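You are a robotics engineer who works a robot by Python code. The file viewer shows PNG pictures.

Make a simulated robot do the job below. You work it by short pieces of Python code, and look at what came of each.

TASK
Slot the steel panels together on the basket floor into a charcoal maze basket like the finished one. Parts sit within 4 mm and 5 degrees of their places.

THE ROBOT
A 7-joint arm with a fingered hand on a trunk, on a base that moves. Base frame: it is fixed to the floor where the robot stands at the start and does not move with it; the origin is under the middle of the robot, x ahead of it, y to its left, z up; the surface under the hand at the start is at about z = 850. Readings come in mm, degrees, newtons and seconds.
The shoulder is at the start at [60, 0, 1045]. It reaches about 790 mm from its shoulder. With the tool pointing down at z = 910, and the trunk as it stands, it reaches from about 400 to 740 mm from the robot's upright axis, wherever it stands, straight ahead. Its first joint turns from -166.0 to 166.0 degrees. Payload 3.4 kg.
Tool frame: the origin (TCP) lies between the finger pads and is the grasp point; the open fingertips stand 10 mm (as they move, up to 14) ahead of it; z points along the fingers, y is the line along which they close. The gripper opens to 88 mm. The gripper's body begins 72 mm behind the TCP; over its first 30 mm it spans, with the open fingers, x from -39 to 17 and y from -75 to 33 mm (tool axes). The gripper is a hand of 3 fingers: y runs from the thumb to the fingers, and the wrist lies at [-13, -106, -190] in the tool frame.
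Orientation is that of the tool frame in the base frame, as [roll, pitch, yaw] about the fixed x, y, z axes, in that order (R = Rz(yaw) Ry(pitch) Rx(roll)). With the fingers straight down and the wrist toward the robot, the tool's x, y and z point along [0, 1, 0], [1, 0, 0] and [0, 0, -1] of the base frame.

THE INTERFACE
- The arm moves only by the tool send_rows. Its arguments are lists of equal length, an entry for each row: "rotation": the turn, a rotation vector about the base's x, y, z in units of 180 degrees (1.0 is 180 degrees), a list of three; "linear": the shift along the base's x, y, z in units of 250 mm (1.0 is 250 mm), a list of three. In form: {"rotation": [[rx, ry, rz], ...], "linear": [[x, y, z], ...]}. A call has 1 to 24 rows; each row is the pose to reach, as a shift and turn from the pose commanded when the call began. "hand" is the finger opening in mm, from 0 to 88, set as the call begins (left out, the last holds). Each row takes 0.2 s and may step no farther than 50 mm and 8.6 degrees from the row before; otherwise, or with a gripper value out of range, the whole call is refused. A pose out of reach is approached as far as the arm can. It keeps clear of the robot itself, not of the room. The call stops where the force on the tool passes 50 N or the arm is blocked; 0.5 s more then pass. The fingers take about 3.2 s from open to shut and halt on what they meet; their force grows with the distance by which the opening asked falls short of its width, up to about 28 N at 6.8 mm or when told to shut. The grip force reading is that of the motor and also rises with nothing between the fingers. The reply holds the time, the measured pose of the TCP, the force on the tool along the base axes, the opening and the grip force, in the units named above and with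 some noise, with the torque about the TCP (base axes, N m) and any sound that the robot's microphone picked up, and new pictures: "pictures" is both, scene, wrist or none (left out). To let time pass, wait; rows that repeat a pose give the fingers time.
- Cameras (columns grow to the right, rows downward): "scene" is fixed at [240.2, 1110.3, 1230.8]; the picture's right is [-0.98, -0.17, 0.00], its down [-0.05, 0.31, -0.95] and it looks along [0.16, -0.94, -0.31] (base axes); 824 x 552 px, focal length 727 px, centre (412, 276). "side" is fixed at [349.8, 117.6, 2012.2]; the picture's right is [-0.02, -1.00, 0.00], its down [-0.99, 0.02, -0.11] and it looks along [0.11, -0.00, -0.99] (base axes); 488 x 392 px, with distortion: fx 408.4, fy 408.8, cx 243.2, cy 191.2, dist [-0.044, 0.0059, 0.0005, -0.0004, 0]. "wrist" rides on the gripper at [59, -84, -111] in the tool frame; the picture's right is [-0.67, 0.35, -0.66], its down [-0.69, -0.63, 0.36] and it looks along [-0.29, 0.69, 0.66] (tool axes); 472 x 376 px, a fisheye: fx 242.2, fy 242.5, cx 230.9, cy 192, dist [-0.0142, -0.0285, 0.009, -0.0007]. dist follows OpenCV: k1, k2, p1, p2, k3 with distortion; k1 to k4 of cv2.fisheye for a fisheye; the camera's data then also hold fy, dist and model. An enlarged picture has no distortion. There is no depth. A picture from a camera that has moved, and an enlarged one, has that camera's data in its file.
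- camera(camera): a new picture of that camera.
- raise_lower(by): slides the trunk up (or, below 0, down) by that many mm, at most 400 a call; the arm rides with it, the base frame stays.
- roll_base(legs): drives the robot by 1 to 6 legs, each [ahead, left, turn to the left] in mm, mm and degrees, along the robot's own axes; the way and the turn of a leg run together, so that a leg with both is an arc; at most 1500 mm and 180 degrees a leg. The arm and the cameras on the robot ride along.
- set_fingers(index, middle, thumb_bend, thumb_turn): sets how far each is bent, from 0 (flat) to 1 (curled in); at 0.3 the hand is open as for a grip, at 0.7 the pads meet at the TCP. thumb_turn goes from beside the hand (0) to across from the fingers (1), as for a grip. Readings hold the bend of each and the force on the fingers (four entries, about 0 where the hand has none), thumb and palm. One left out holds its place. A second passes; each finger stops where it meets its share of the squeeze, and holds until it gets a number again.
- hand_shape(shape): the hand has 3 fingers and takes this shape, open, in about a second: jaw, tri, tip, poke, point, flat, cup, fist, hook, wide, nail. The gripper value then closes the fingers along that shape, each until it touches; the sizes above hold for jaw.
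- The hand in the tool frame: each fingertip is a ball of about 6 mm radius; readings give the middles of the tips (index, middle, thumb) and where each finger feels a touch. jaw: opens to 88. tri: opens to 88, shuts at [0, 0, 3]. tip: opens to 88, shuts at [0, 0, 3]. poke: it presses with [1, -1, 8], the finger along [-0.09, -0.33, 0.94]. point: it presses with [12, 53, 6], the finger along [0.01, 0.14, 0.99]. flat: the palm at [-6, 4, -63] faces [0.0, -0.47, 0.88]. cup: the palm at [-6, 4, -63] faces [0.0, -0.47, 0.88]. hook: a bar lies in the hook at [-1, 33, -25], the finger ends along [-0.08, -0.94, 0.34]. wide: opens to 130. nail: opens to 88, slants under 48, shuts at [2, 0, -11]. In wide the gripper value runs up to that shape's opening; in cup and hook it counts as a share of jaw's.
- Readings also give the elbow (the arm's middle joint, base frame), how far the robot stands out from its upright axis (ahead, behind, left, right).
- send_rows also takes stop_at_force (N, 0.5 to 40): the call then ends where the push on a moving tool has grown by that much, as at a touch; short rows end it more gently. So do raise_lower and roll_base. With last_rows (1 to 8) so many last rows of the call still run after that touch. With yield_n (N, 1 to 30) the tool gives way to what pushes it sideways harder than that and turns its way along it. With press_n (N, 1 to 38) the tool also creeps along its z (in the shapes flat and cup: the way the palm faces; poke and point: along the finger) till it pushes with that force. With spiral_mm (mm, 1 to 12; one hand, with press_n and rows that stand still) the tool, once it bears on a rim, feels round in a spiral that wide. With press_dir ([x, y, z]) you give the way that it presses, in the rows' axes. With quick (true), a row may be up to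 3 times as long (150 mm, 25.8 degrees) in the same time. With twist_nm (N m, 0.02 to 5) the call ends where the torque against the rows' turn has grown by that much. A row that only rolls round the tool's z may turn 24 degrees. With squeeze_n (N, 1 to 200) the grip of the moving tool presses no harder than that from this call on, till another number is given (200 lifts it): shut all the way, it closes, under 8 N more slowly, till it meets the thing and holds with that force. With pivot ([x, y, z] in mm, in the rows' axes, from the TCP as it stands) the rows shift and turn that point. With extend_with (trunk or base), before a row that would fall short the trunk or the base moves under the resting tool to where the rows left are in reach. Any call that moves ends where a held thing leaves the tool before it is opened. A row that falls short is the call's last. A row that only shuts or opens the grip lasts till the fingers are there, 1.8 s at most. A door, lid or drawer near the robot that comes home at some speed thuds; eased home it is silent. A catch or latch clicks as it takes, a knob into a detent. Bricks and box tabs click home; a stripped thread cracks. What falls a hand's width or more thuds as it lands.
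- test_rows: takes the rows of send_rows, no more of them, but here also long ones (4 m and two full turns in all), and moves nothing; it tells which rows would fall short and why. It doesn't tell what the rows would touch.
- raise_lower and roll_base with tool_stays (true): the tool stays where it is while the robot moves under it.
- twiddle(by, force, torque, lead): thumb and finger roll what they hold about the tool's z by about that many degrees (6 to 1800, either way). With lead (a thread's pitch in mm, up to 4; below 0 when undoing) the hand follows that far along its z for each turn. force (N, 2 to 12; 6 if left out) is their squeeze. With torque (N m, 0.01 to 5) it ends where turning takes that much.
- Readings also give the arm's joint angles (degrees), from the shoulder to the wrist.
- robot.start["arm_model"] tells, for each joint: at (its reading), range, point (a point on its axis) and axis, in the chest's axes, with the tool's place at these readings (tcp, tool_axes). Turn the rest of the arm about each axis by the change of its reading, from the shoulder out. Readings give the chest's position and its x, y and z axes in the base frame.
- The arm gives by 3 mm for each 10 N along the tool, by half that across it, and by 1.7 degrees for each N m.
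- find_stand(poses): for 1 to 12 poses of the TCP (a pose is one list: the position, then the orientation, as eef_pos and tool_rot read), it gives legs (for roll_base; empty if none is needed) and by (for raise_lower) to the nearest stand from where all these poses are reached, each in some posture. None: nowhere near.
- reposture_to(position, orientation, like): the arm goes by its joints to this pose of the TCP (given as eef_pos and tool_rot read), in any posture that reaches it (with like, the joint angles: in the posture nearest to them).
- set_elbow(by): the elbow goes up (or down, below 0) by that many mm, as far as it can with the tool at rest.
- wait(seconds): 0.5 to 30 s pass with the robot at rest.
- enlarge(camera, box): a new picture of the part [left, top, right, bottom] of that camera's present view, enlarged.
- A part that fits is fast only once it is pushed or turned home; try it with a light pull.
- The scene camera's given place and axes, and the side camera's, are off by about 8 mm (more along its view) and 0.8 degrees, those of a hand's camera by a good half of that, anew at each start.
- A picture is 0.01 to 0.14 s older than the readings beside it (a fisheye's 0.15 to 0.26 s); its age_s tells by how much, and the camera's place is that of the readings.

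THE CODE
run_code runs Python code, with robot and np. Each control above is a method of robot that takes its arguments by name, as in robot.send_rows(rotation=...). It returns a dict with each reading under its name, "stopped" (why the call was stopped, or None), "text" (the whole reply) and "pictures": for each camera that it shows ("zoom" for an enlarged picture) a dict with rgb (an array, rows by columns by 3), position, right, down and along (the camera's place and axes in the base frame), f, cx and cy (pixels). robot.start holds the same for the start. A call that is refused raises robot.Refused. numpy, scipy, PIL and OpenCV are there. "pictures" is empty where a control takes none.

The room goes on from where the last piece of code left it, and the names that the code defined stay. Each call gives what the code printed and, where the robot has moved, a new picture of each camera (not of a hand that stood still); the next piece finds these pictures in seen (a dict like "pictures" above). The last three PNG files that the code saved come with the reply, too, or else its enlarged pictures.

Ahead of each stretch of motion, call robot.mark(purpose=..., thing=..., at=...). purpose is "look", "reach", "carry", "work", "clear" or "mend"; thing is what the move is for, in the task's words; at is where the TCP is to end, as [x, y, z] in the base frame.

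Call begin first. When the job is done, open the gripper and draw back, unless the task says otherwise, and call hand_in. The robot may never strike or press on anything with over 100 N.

Request:
begin()

```text
The code runs in /workdir/runs/start0.
time_s: 0.0
eef_pos: [436.9, -244.0, 1183.6]
tool_rot: [179.8, 0.0, 89.9]
force: [0.5, -0.1, -0.2]
wrist_torque: [-0.01, 0.0, 0.02]
gripper_width: 87.4
grasp_force: 0.0
shape: jaw
bend: [0.3, 0.3, 0.3, 0.97]
finger forces: [0.1, 0.0, 0.0, 0.0, 0.1, 0.0]
fingertips: [[4.6, 48.9, 2.0], [-8.9, 50.2, 2.3], [-0.3, -49.7, 0.8]]
joint angles: [34.2, 8.3, -10.7, 74.2, 28.1, 71.3, -47.2]
elbow: [114.1, -45.8, 1298.2]
trunk travel left (down, up): [-518.0, 72.0]
robot x, y, heading: [-2.7, 0.0, -0.2]
stands out: [501.0, 245.0, 248.0, 307.0]
chest position: [-1.2, 0.6, 1045.9]
chest axes: [[1.0, 0.0, 0.0004], [0.0, 1.0, -0.0002], [-0.0004, 0.0002, 1.0]]
at 0 s; pictures: scene, wrist, side
```

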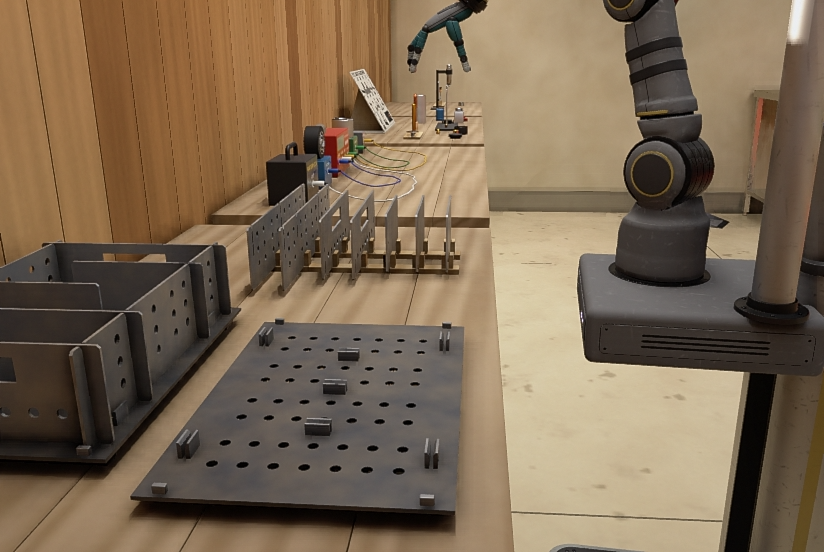

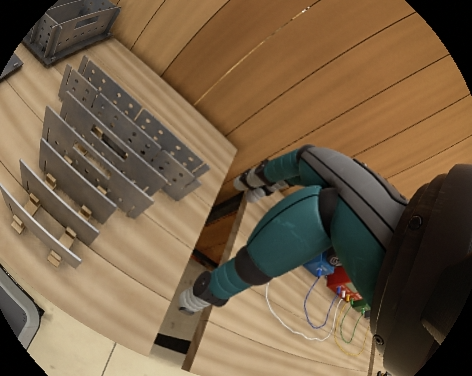

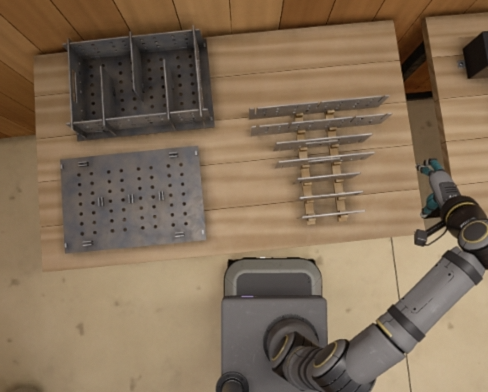

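```python
from PIL import Image
import json
print(robot.start.keys())
for k,v in robot.start['pictures'].items():
    print(k,{a:b for a,b in v.items() if a!='rgb'})
print(robot.start['arm_model'])
def zoom(cam,box,name):
    r=robot.enlarge(camera=cam,box=box)
    p=r['pictures']['zoom']
    Image.fromarray(p['rgb']).save(name)
    print(name,p['rgb'].shape,{a:b for a,b in p.items() if a!='rgb'})
    return p
z1=zoom('side',[55,15,225,150],'z1.png')
z2=zoom('side',[50,135,220,270],'z2.png')
z3=zoom('side',[235,85,405,235],'z3.png')
```

```text
dict_keys(['stopped', 'text', 'time_s', 'eef_pos', 'tool_rot', 'force', 'wrist_torque', 'gripper_width', 'grasp_force', 'shape', 'bend', 'finger forces', 'fingertips', 'joint angles', 'elbow', 'trunk travel left (down, up)', 'robot x, y, heading', 'stands out', 'chest position', 'chest axes', 'pictures', 'arm_model'])
scene {'position': array([ 240.2, 1110.3, 1230.8]), 'right': array([-0.9849, -0.1729,  0.    ]), 'down': array([-0.0543,  0.3095, -0.9493]), 'along': array([ 0.1641, -0.935 , -0.3143]), 'f': 726.6, 'cx': 412.0, 'cy': 276.0, 'age_s': 0.076}
wrist {'position': array([ 352.7, -184.4, 1294.7]), 'right': array([ 0.3467, -0.6701,  0.6564]), 'down': array([-0.6288, -0.6852, -0.3674]), 'along': array([ 0.6959, -0.2854, -0.6589]), 'f': 242.2, 'cx': 230.9, 'cy': 192.0, 'fy': 242.5, 'dist': array([-0.0142, -0.0285,  0.009 , -0.0007]), 'model': 'fisheye', 'age_s': 0.228}
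side {'position': array([ 349.8,  117.6, 2012.2]), 'right': array([-0.0159, -0.9999,  0.    ]), 'down': array([-0.994 ,  0.0158, -0.1083]), 'along': array([ 0.1083, -0.0017, -0.9941]), 'f': 408.4, 'cx': 243.2, 'cy': 191.2, 'fy': 408.8, 'dist': array([-0.044 ,  0.0059,  0.0005, -0.0004,  0.    ]), 'model': 'radial', 'age_s': 0.086}
{'at': [34.22, 8.25, -10.7, 74.2, 28.06, 71.32, -47.2], 'range': [[-164.0, 164.0], [-84.0, 118.0], [-147.0, 147.0], [2.0, 147.0], [-164.0, 164.0], [-115.0, 115.0], [-172.0, 172.0]], 'point': [[60.4, -0.1, -153.2], [60.5, -0.2, 0.3], [69.8, -6.5, 77.6], [115.4, -45.2, 253.1], [183.0, -110.5, 300.3], [332.1, -257.5, 328.5], [374.3, -257.6, 272.7]], 'axis': [[-0.0004, 0.0002, -1.0], [0.5623, 0.8269, -0.0001], [0.1191, -0.0809, 0.9896], [0.7044, 0.7093, -0.0268], [0.7057, -0.6958, 0.1333], [0.5859, 0.679, 0.4424], [0.6034, -0.0011, -0.7975]], 'slides': [False, False, False, False, False, False, False], 'tcp': [438.4, -245.0, 138.9], 'tool_axes': [[0.0012, 1.0, -0.0004], [1.0, -0.0012, 0.002], [0.002, -0.0004, -1.0]]}
z1.png (392, 488, 3) {'position': array([ 349.8,  117.6, 2012.2]), 'right': array([-0.0159, -0.9999,  0.    ]), 'down': array([-0.994 ,  0.0158, -0.1083]), 'along': array([ 0.1083, -0.0017, -0.9941]), 'f': 1150.7, 'cx': 539.4, 'cy': 506.3, 'age_s': 0.086}
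z2.png (392, 488, 3) {'position': array([ 349.8,  117.6, 2012.2]), 'right': array([-0.0159, -0.9999,  0.    ]), 'down': array([-0.994 ,  0.0158, -0.1083]), 'along': array([ 0.1083, -0.0017, -0.9941]), 'f': 1158.6, 'cx': 553.8, 'cy': 163.5, 'age_s': 0.086}
z3.png (392, 488, 3) {'position': array([ 349.8,  117.6, 2012.2]), 'right': array([-0.0159, -0.9999,  0.    ]), 'down': array([-0.994 ,  0.0158, -0.1083]), 'along': array([ 0.1083, -0.0017, -0.9941]), 'f': 1057.1, 'cx': 42.8, 'cy': 277.6, 'age_s': 0.086}
at 0 s; pictures: z1.png, z2.png, z3.png
```

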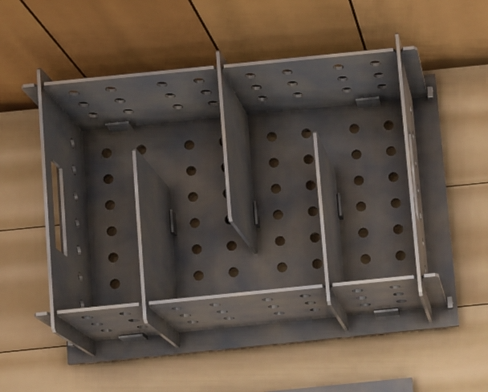

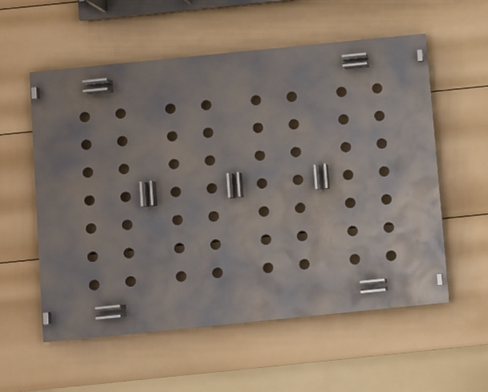

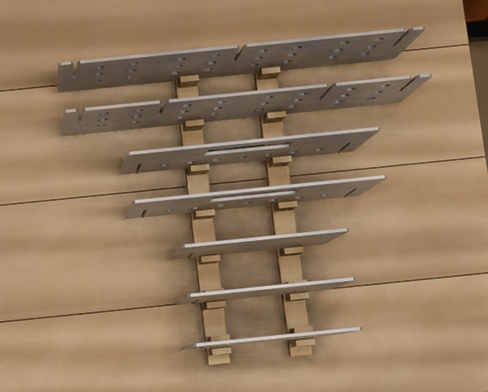

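```python
z4=zoom('scene',[230,165,480,310],'z4.png')
z5=zoom('scene',[0,220,260,480],'z5.png')
z6=zoom('scene',[120,300,480,530],'z6.png')
```

```text
z4.png (552, 824, 3) {'position': array([ 240.2, 1110.3, 1230.8]), 'right': array([-0.9849, -0.1729,  0.    ]), 'down': array([-0.0543,  0.3095, -0.9493]), 'along': array([ 0.1641, -0.935 , -0.3143]), 'f': 2394.9, 'cx': 599.9, 'cy': 402.9, 'age_s': 0.076}
z5.png (552, 824, 3) {'position': array([ 240.2, 1110.3, 1230.8]), 'right': array([-0.9849, -0.1729,  0.    ]), 'down': array([-0.0543,  0.3095, -0.9493]), 'along': array([ 0.1641, -0.935 , -0.3143]), 'f': 1542.6, 'cx': 874.7, 'cy': 118.9, 'age_s': 0.076}
z6.png (552, 824, 3) {'position': array([ 240.2, 1110.3, 1230.8]), 'right': array([-0.9849, -0.1729,  0.    ]), 'down': array([-0.0543,  0.3095, -0.9493]), 'along': array([ 0.1641, -0.935 , -0.3143]), 'f': 1663.1, 'cx': 668.4, 'cy': -42.2, 'age_s': 0.076}
at 0 s; pictures: z4.png, z5.png, z6.png
```

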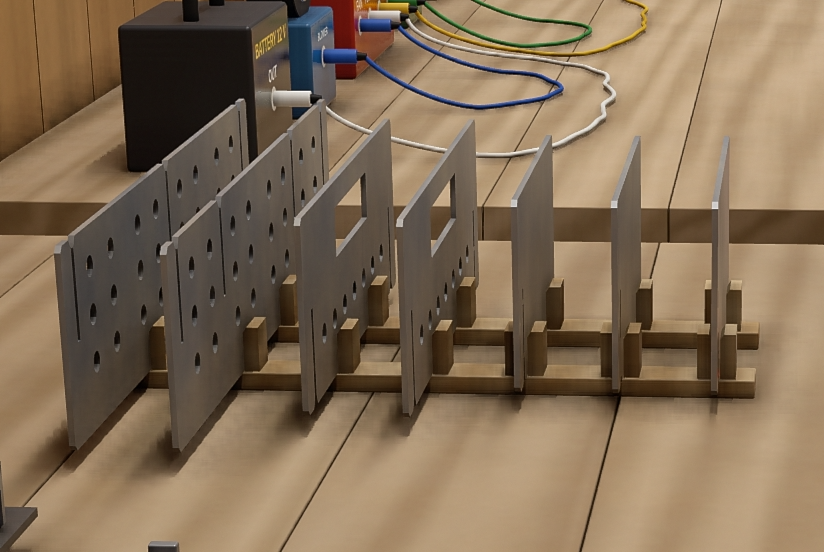

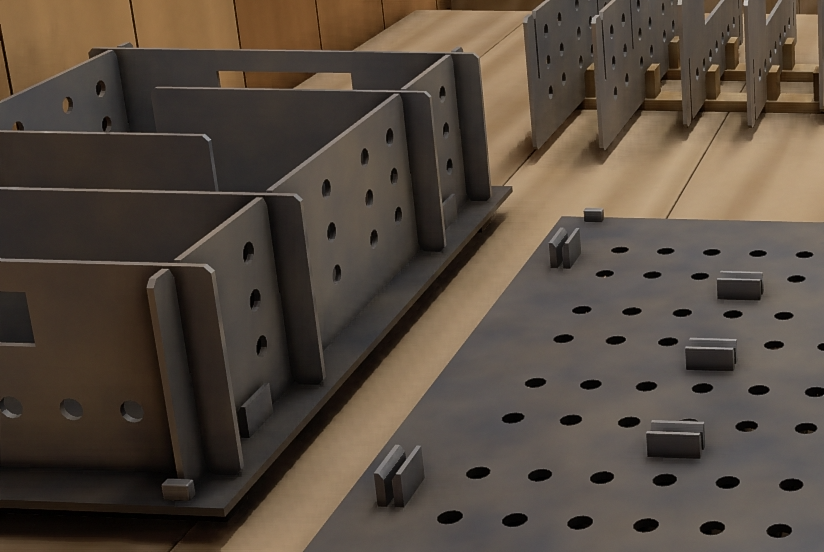

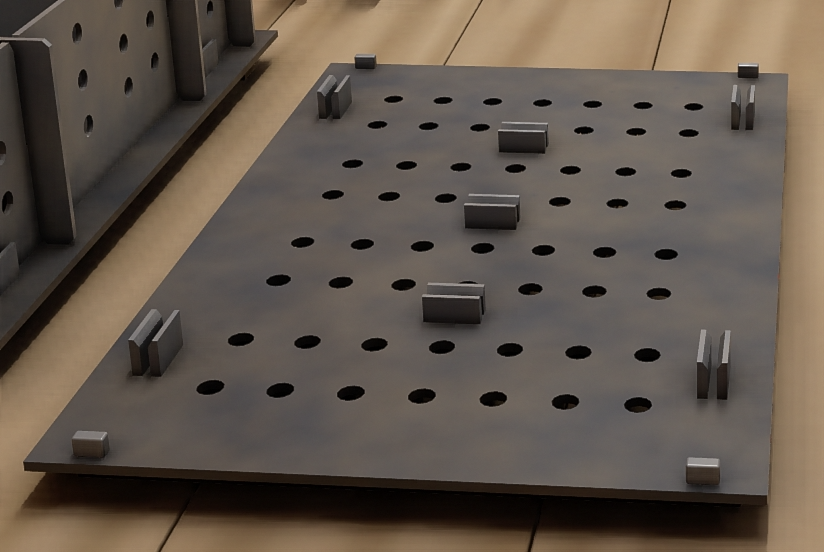

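```python
z7=zoom('wrist',[0,40,230,280],'z7.png')
z8=zoom('wrist',[0,130,130,280],'z8.png')
z9=zoom('wrist',[10,0,140,90],'z9.png')
```

```text
z7.png (472, 472, 3) {'position': array([ 352.7, -184.4, 1294.7]), 'right': array([ 0.3467, -0.6701,  0.6564]), 'down': array([-0.6288, -0.6852, -0.3674]), 'along': array([ 0.6959, -0.2854, -0.6589]), 'f': 169.5, 'cx': 363.3, 'cy': 363.3, 'age_s': 0.228}
z8.png (472, 472, 3) {'position': array([ 352.7, -184.4, 1294.7]), 'right': array([ 0.3467, -0.6701,  0.6564]), 'down': array([-0.6288, -0.6852, -0.3674]), 'along': array([ 0.6959, -0.2854, -0.6589]), 'f': 381.7, 'cx': 641.5, 'cy': 195.0, 'age_s': 0.228}
z9.png (472, 472, 3) {'position': array([ 352.7, -184.4, 1294.7]), 'right': array([ 0.3467, -0.6701,  0.6564]), 'down': array([-0.6288, -0.6852, -0.3674]), 'along': array([ 0.6959, -0.2854, -0.6589]), 'f': 274.5, 'cx': 588.5, 'cy': 588.5, 'age_s': 0.228}
at 0 s; pictures: z7.png, z8.png, z9.png
```

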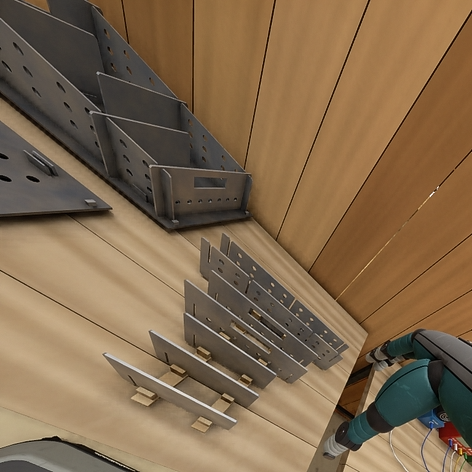

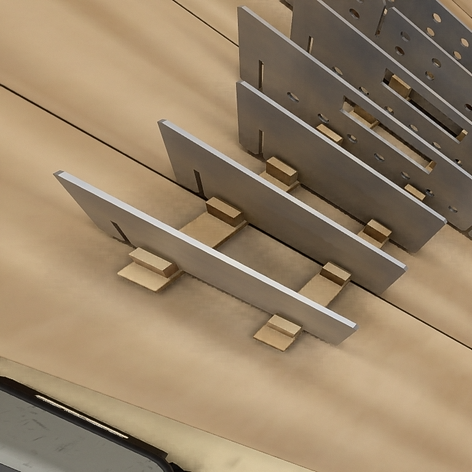

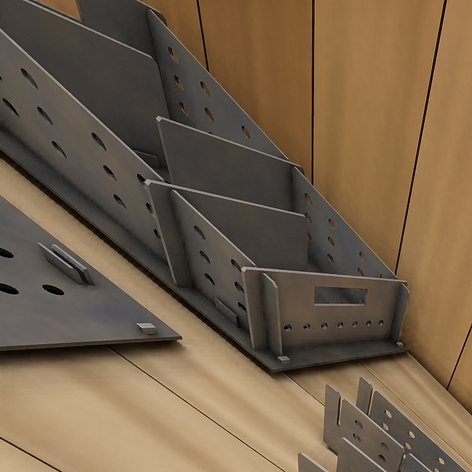

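```python
import cv2
def zoom(cam,box,name,up=1):
    r=robot.enlarge(camera=cam,box=[float(b) for b in box])
    p=r['pictures']['zoom']
    if up!=1:
        p=dict(p)
        p['rgb']=cv2.resize(p['rgb'],None,fx=up,fy=up,interpolation=cv2.INTER_CUBIC)
        p['f']*=up; p['cx']=p['cx']*up; p['cy']=p['cy']*up
    if name:
        Image.fromarray(p['rgb']).save(name)
        print(name,p['rgb'].shape,p['f'],p['cx'],p['cy'])
    return p
a1=zoom('side',[55,145,137,211],'a1.png',2)
a2=zoom('side',[130,138,212,204],'a2.png',2)
a3=zoom('side',[55,195,137,261],'a3.png',2)
```

```text
a1.png (784, 976, 3) 4770.4 2219.2 547.4
a2.png (784, 976, 3) 4830.0 1344.0 631.4
a3.png (784, 976, 3) 4770.4 2219.2 -41.8
at 0 s; pictures: a1.png, a2.png, a3.png
```

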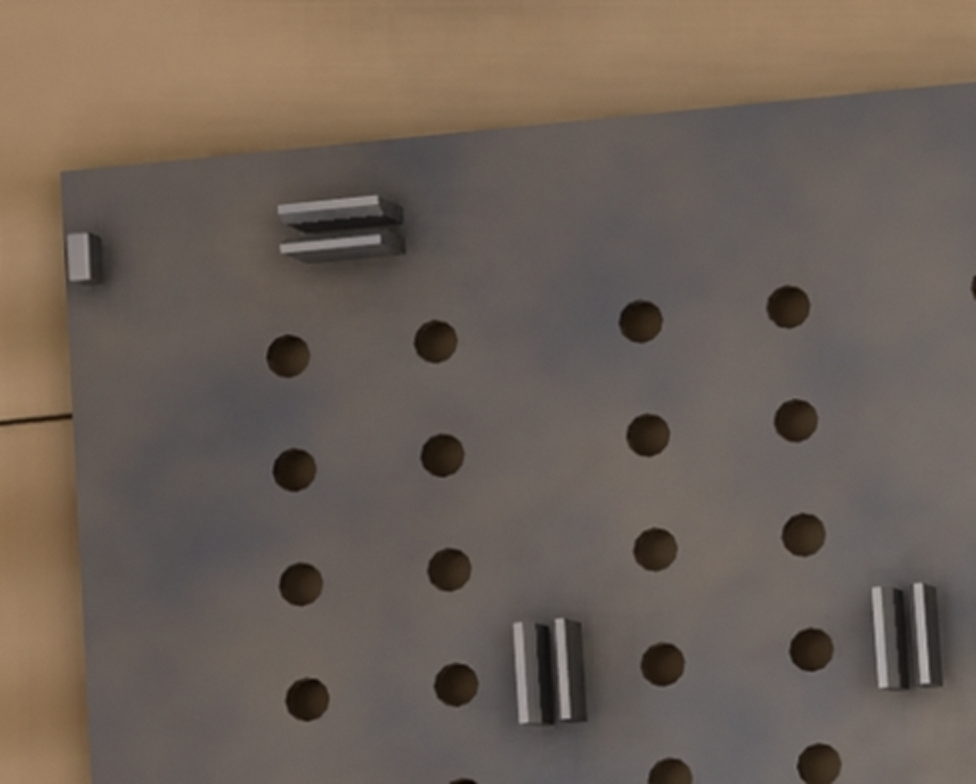

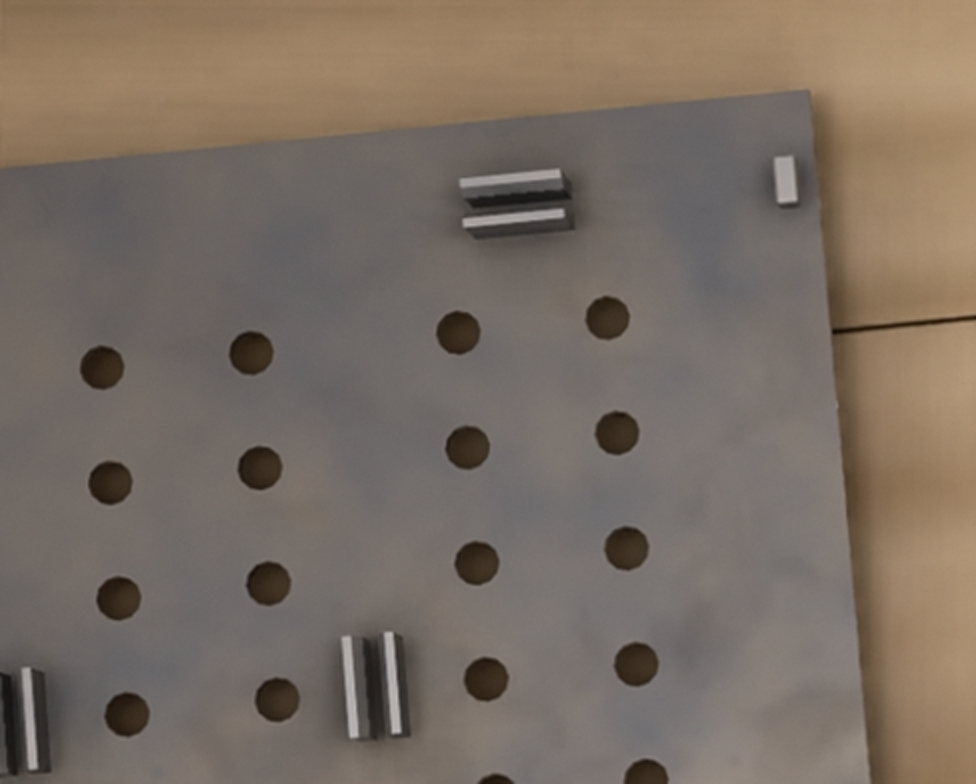

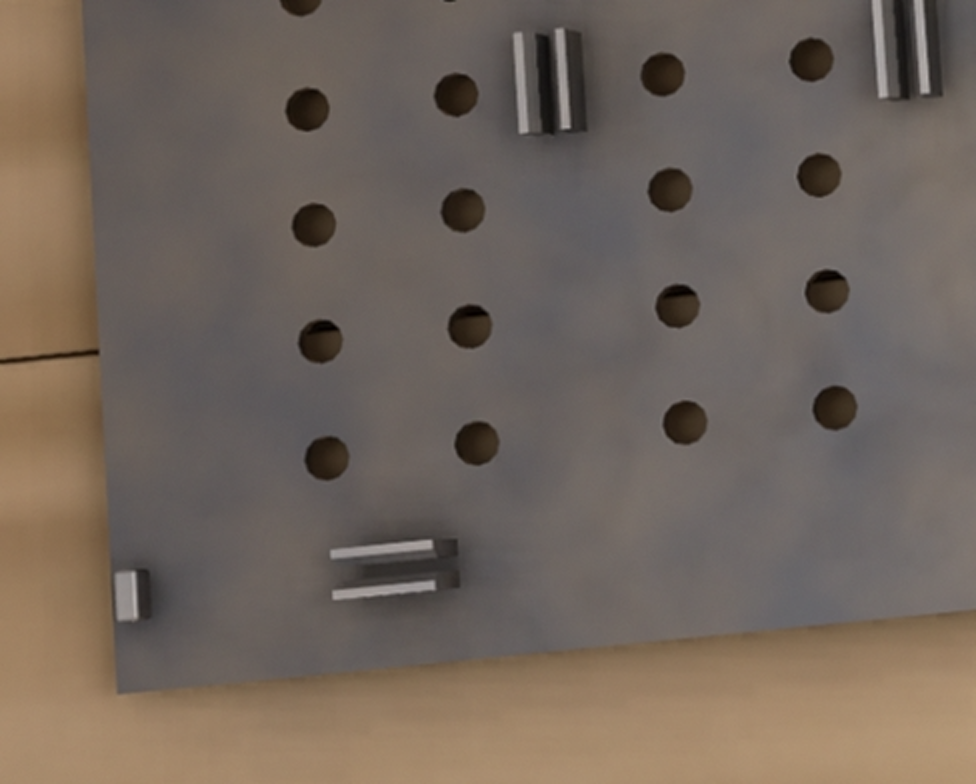

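```python
a4=zoom('side',[130,185,212,251],'a4.png',2)
a5=zoom('side',[242,95,324,161],'a5.png',2)
a6=zoom('side',[315,88,397,154],'a6.png',2)
```

```text
a4.png (784, 976, 3) 4830.0 1344.0 73.8
a5.png (784, 976, 3) 4817.8 15.8 1138.8
a6.png (784, 976, 3) 4781.2 -842.4 1219.4
at 0 s; pictures: a4.png, a5.png, a6.png
```

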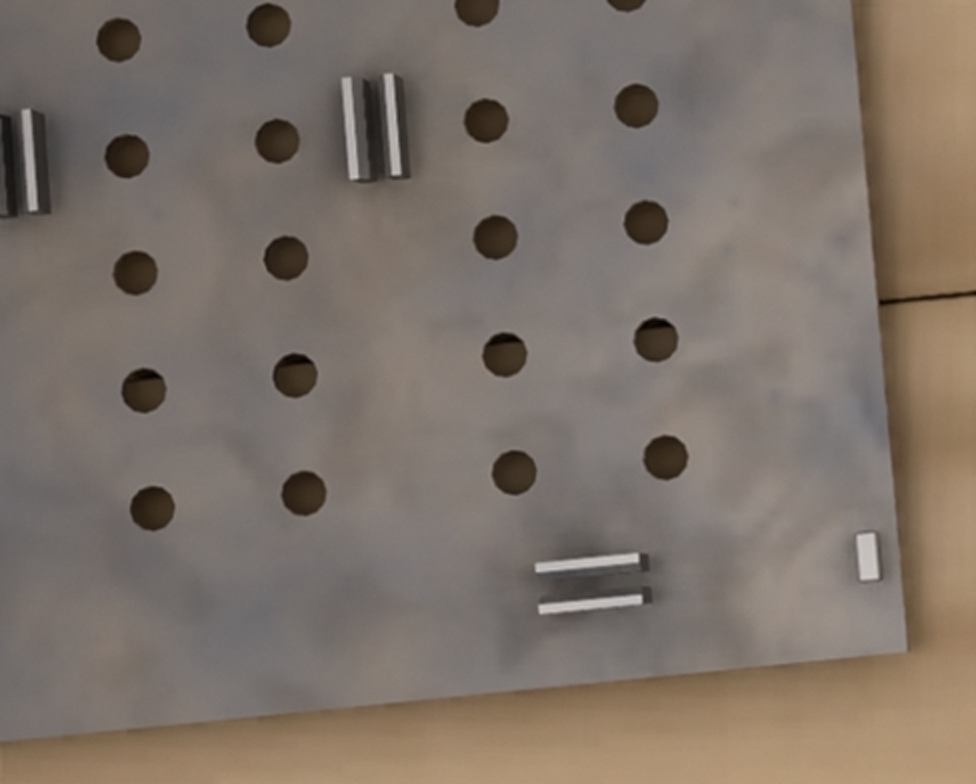

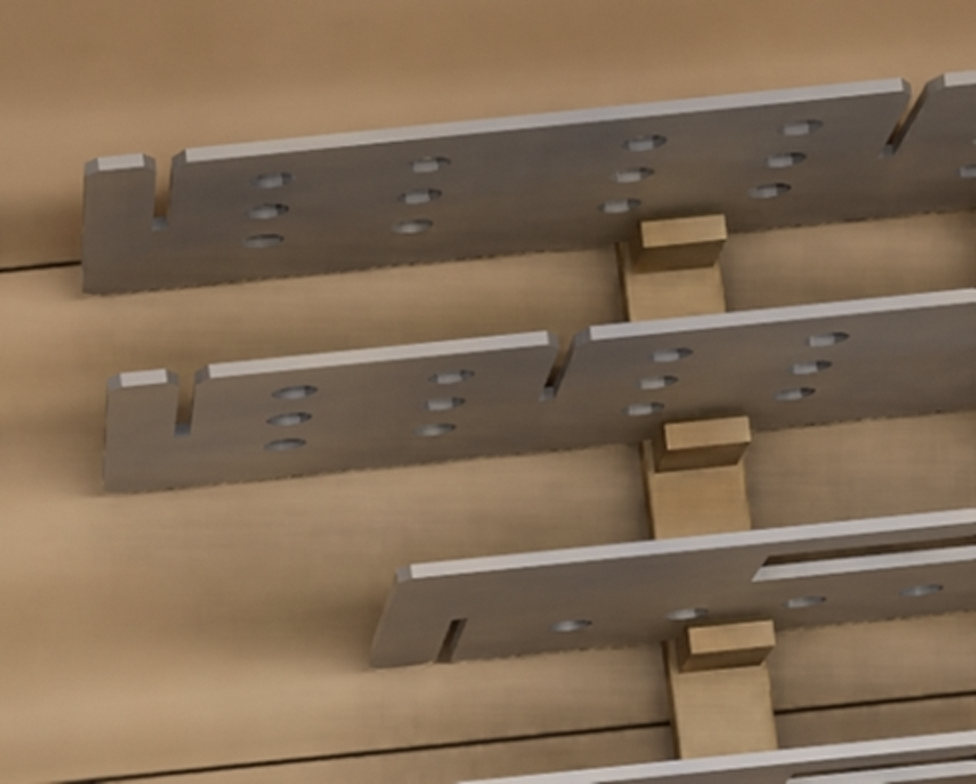

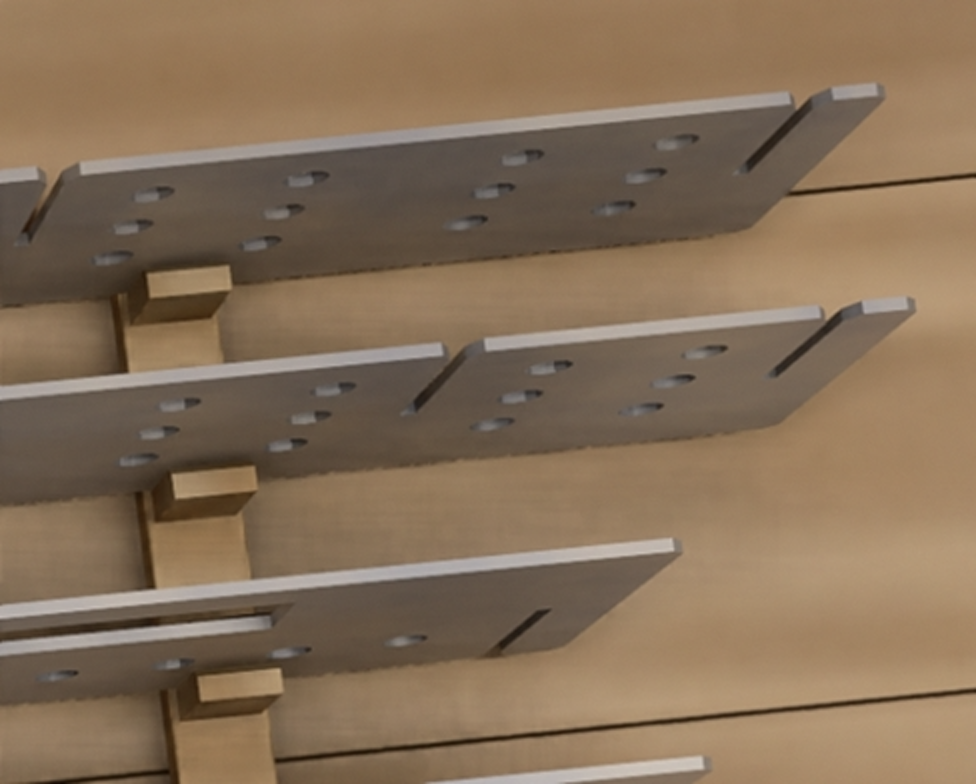

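```python
a7=zoom('side',[268,140,350,206],'a7.png',2)
a8=zoom('side',[300,135,382,201],'a8.png',2)
a9=zoom('side',[288,165,370,231],'a9.png',2)
```

```text
a7.png (784, 976, 3) 4836.2 -294.2 608.0
a8.png (784, 976, 3) 4809.2 -669.8 666.6
a9.png (784, 976, 3) 4823.8 -529.6 311.2
at 0 s; pictures: a7.png, a8.png, a9.png
```

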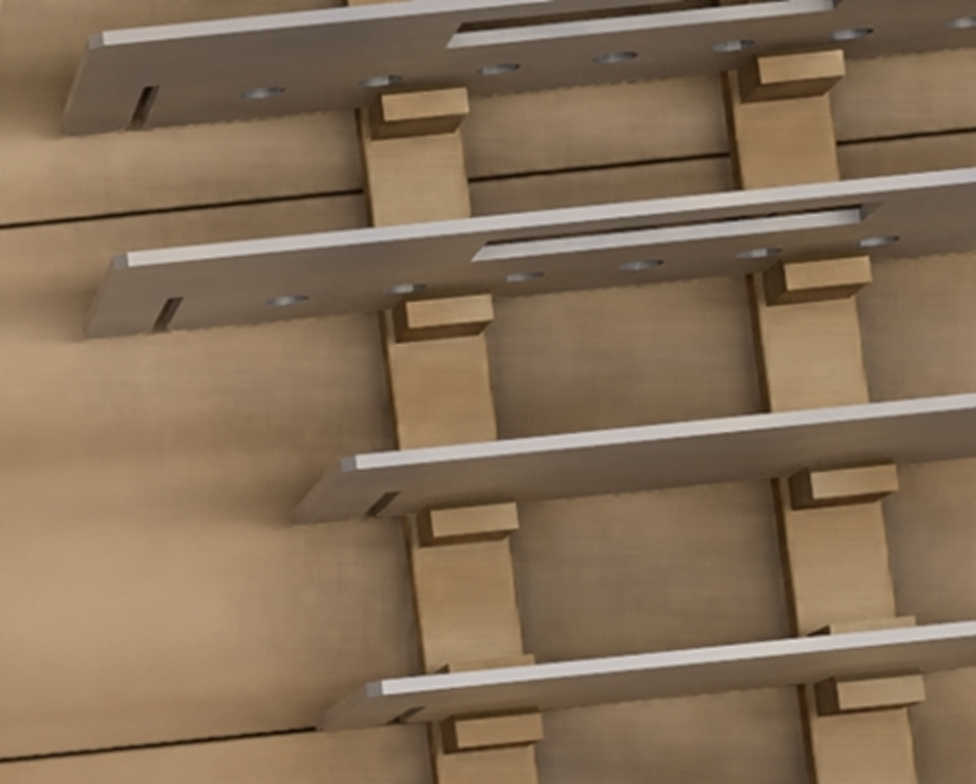

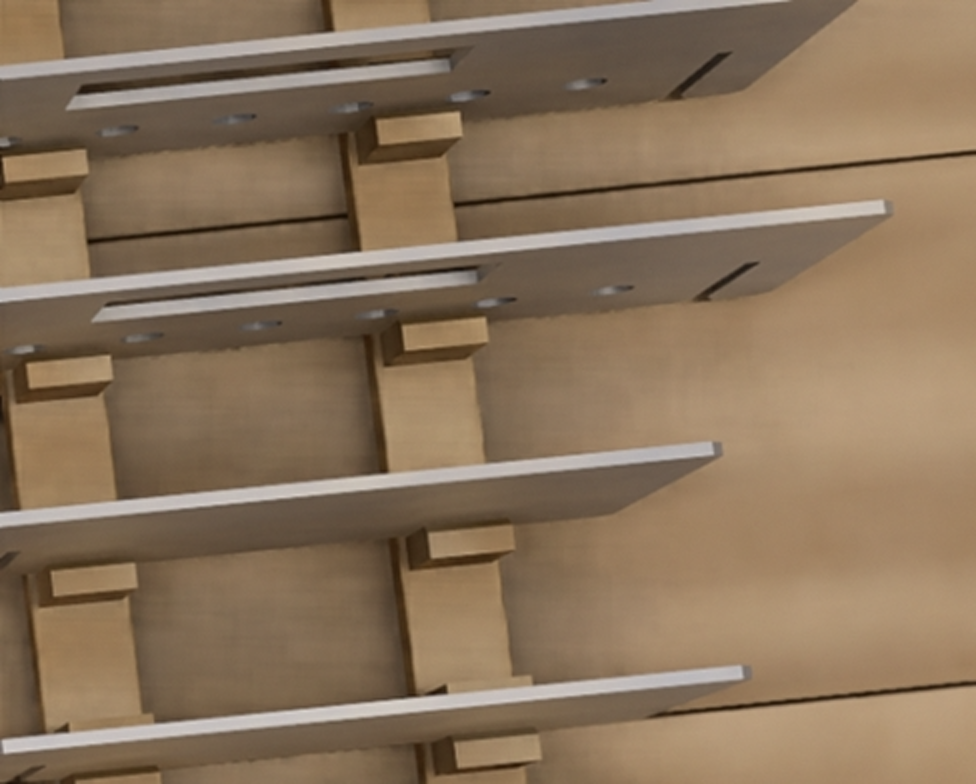

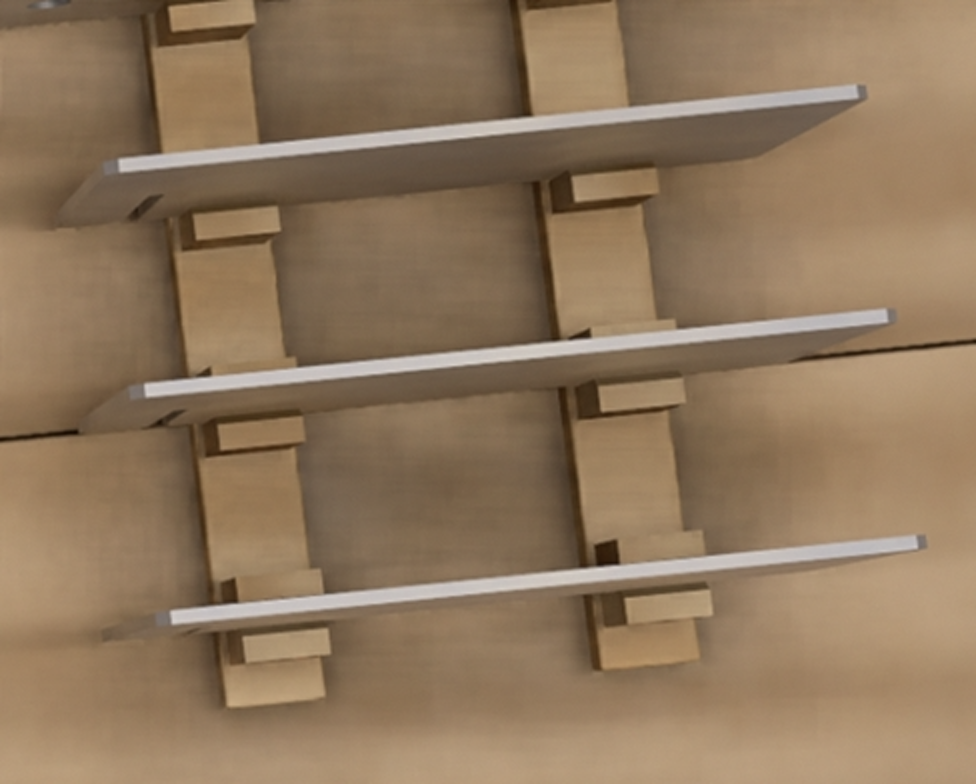

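```python
b1=zoom('scene',[235,178,375,272],'b1.png',1.5)
b2=zoom('scene',[235,210,375,304],'b2.png',1.5)
b3=zoom('scene',[335,188,475,282],'b3.png',1.5)
```

```text
b1.png (828, 1236, 3) 6400.349999999999 1560.4499999999998 863.25
b2.png (828, 1236, 3) 6400.349999999999 1560.4499999999998 581.4000000000001
b3.png (828, 1236, 3) 6400.349999999999 679.6500000000001 775.1999999999999
at 0 s; pictures: b1.png, b2.png, b3.png
```

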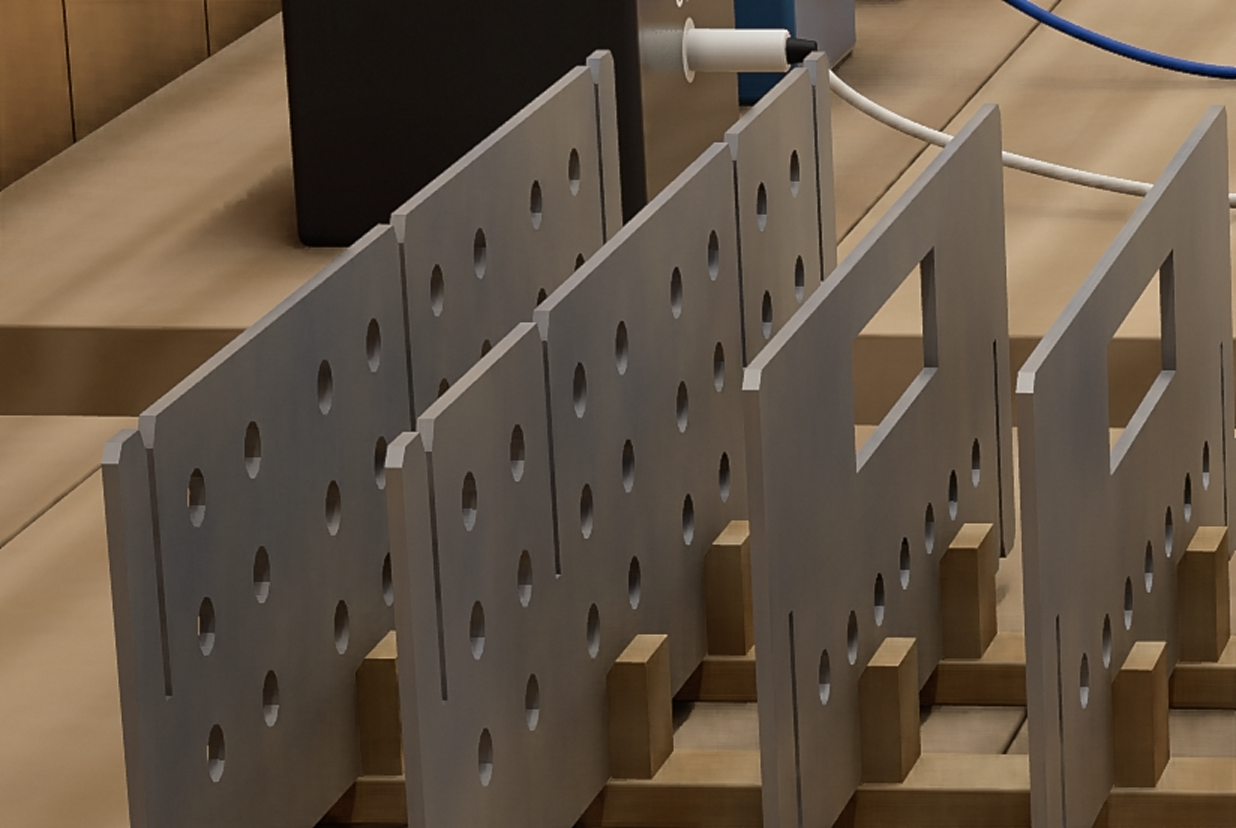

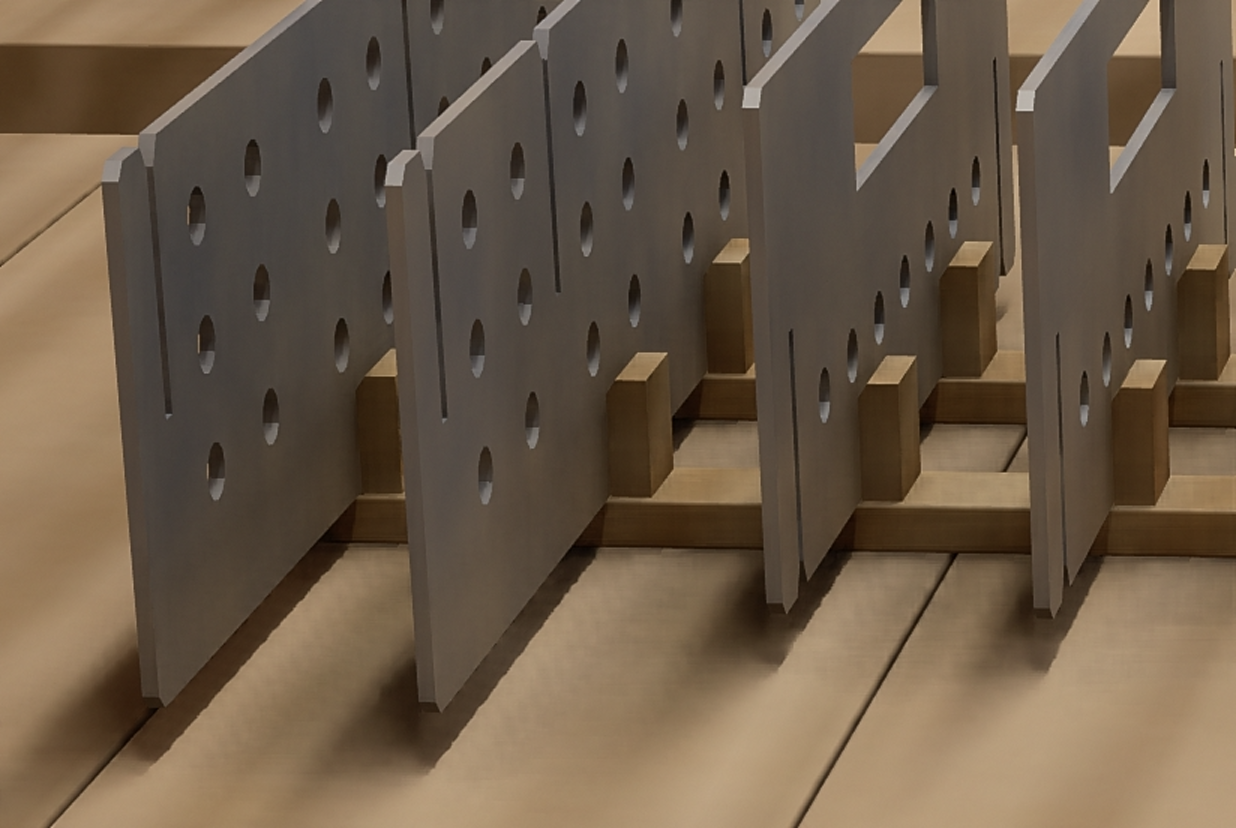

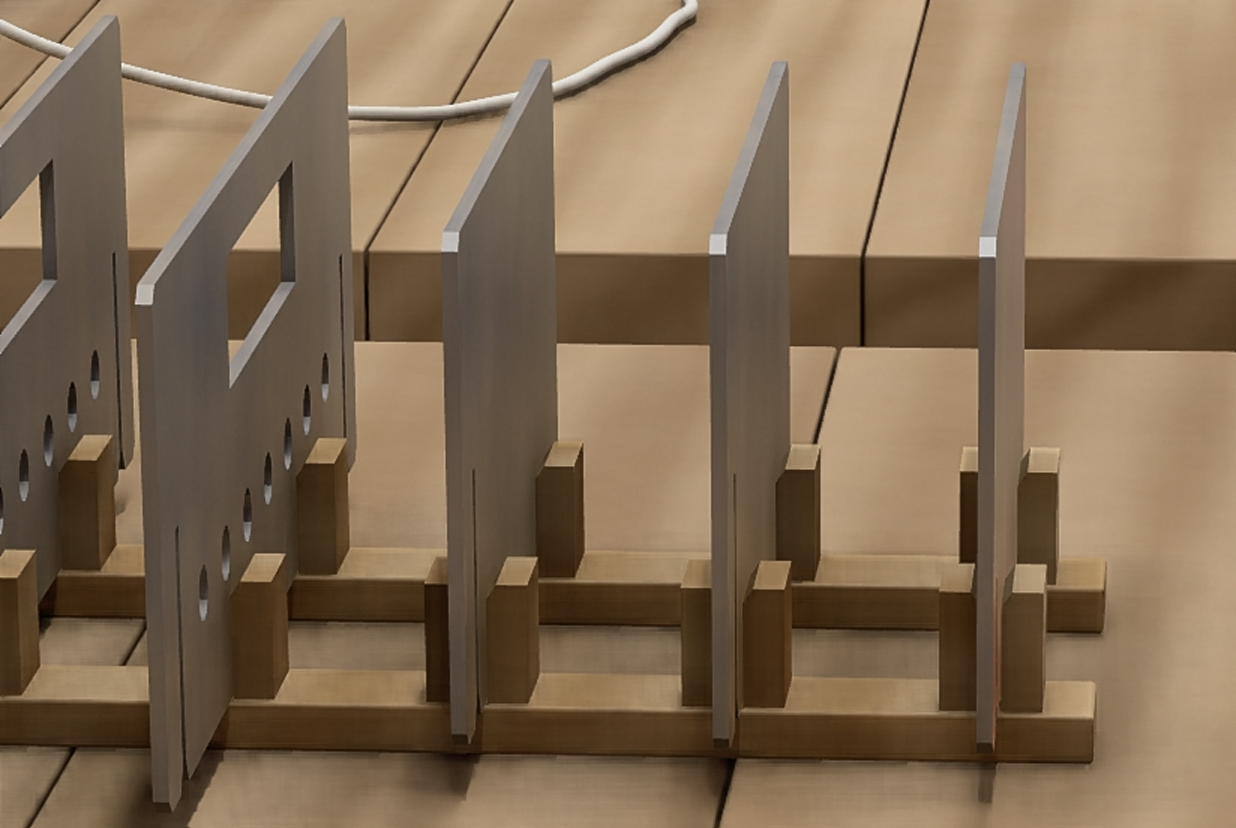

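```python
c1=zoom('scene',[225,305,475,472],'c1.png',1.5)
c2=zoom('scene',[125,400,305,520],'c2.png',1.5)
c3=zoom('scene',[290,402,470,522],'c3.png',1.5)
```

```text
c1.png (828, 1236, 3) 3592.3500000000004 924.5999999999999 -142.2
c2.png (828, 1236, 3) 4989.299999999999 1970.6999999999998 -849.4499999999999
c3.png (828, 1236, 3) 4989.299999999999 837.75 -863.25
at 0 s; pictures: c1.png, c2.png, c3.png
```

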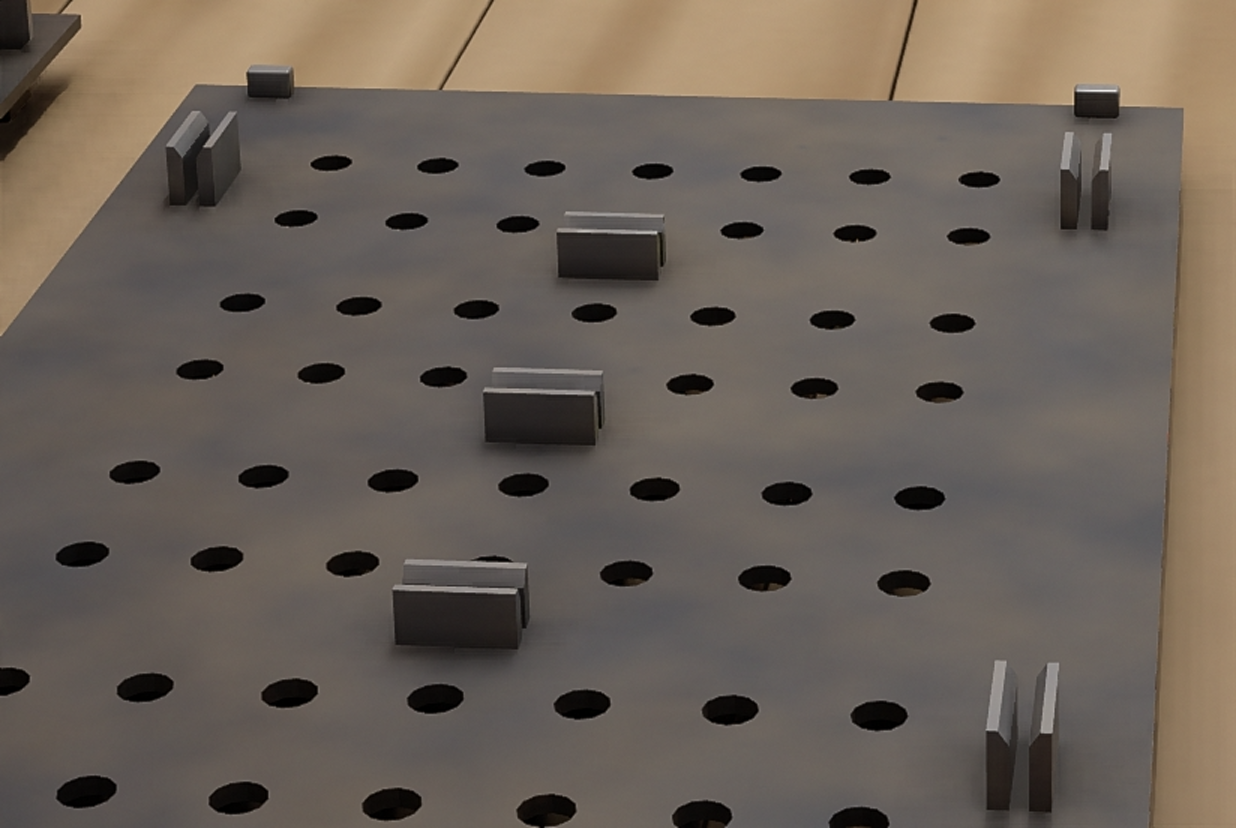

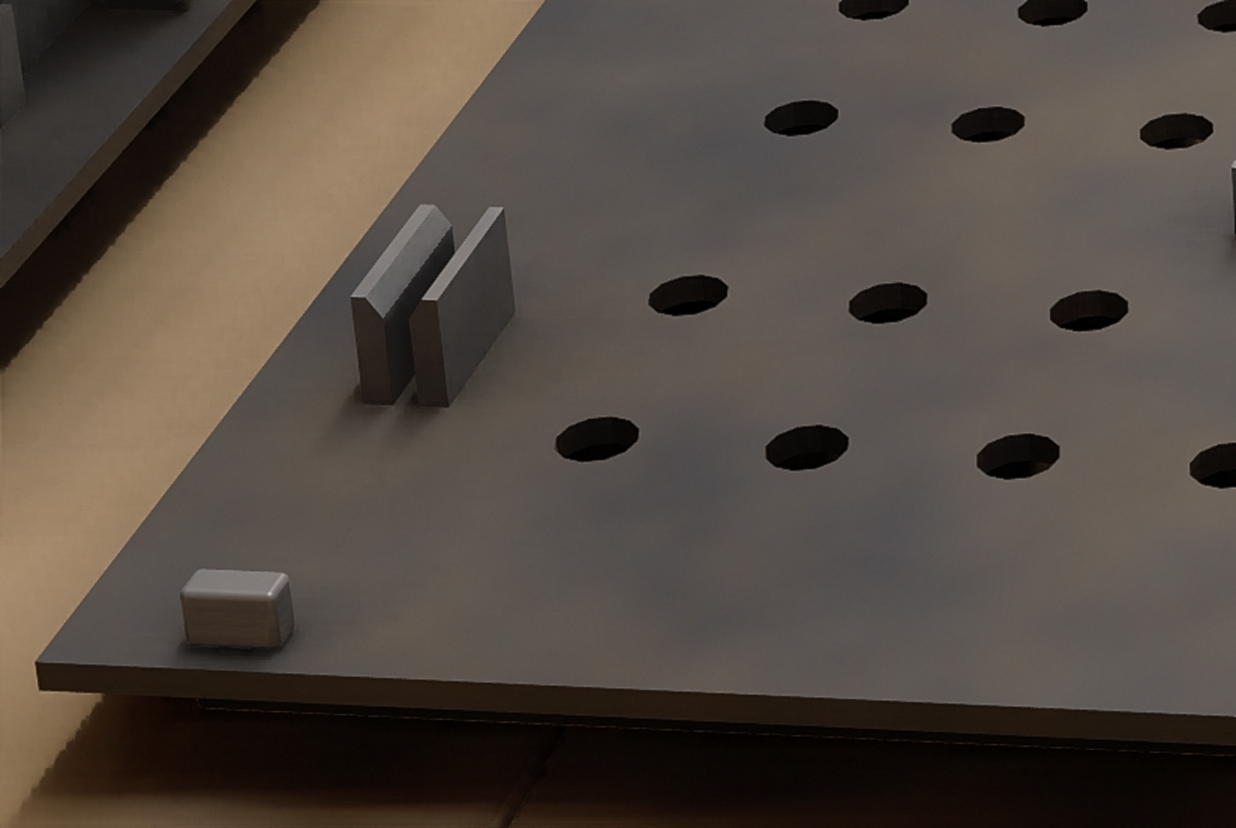

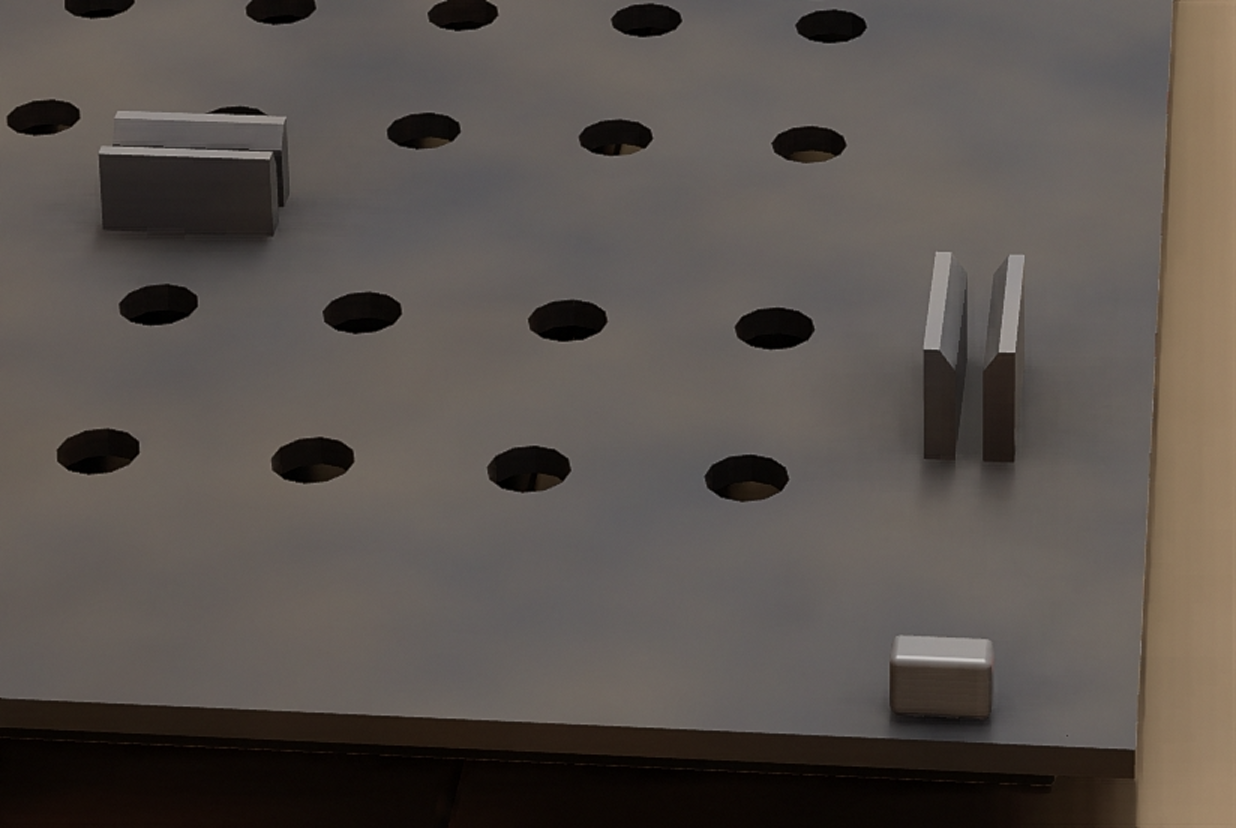

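```python
d1=zoom('scene',[380,0,520,94],'d1.png',1.5)
d2=zoom('side',[400,150,488,250],'d2.png',2)
d3=zoom('wrist',[150,130,350,330],'d3.png',2)
```

```text
d1.png (828, 1236, 3) 6400.349999999999 283.35 2431.2
d2.png (784, 976, 3) 3150.4 -1005.4 323.2
d3.png (944, 944, 3) 920.2 366.6 270.2
at 0 s; pictures: d1.png, d2.png, d3.png
```

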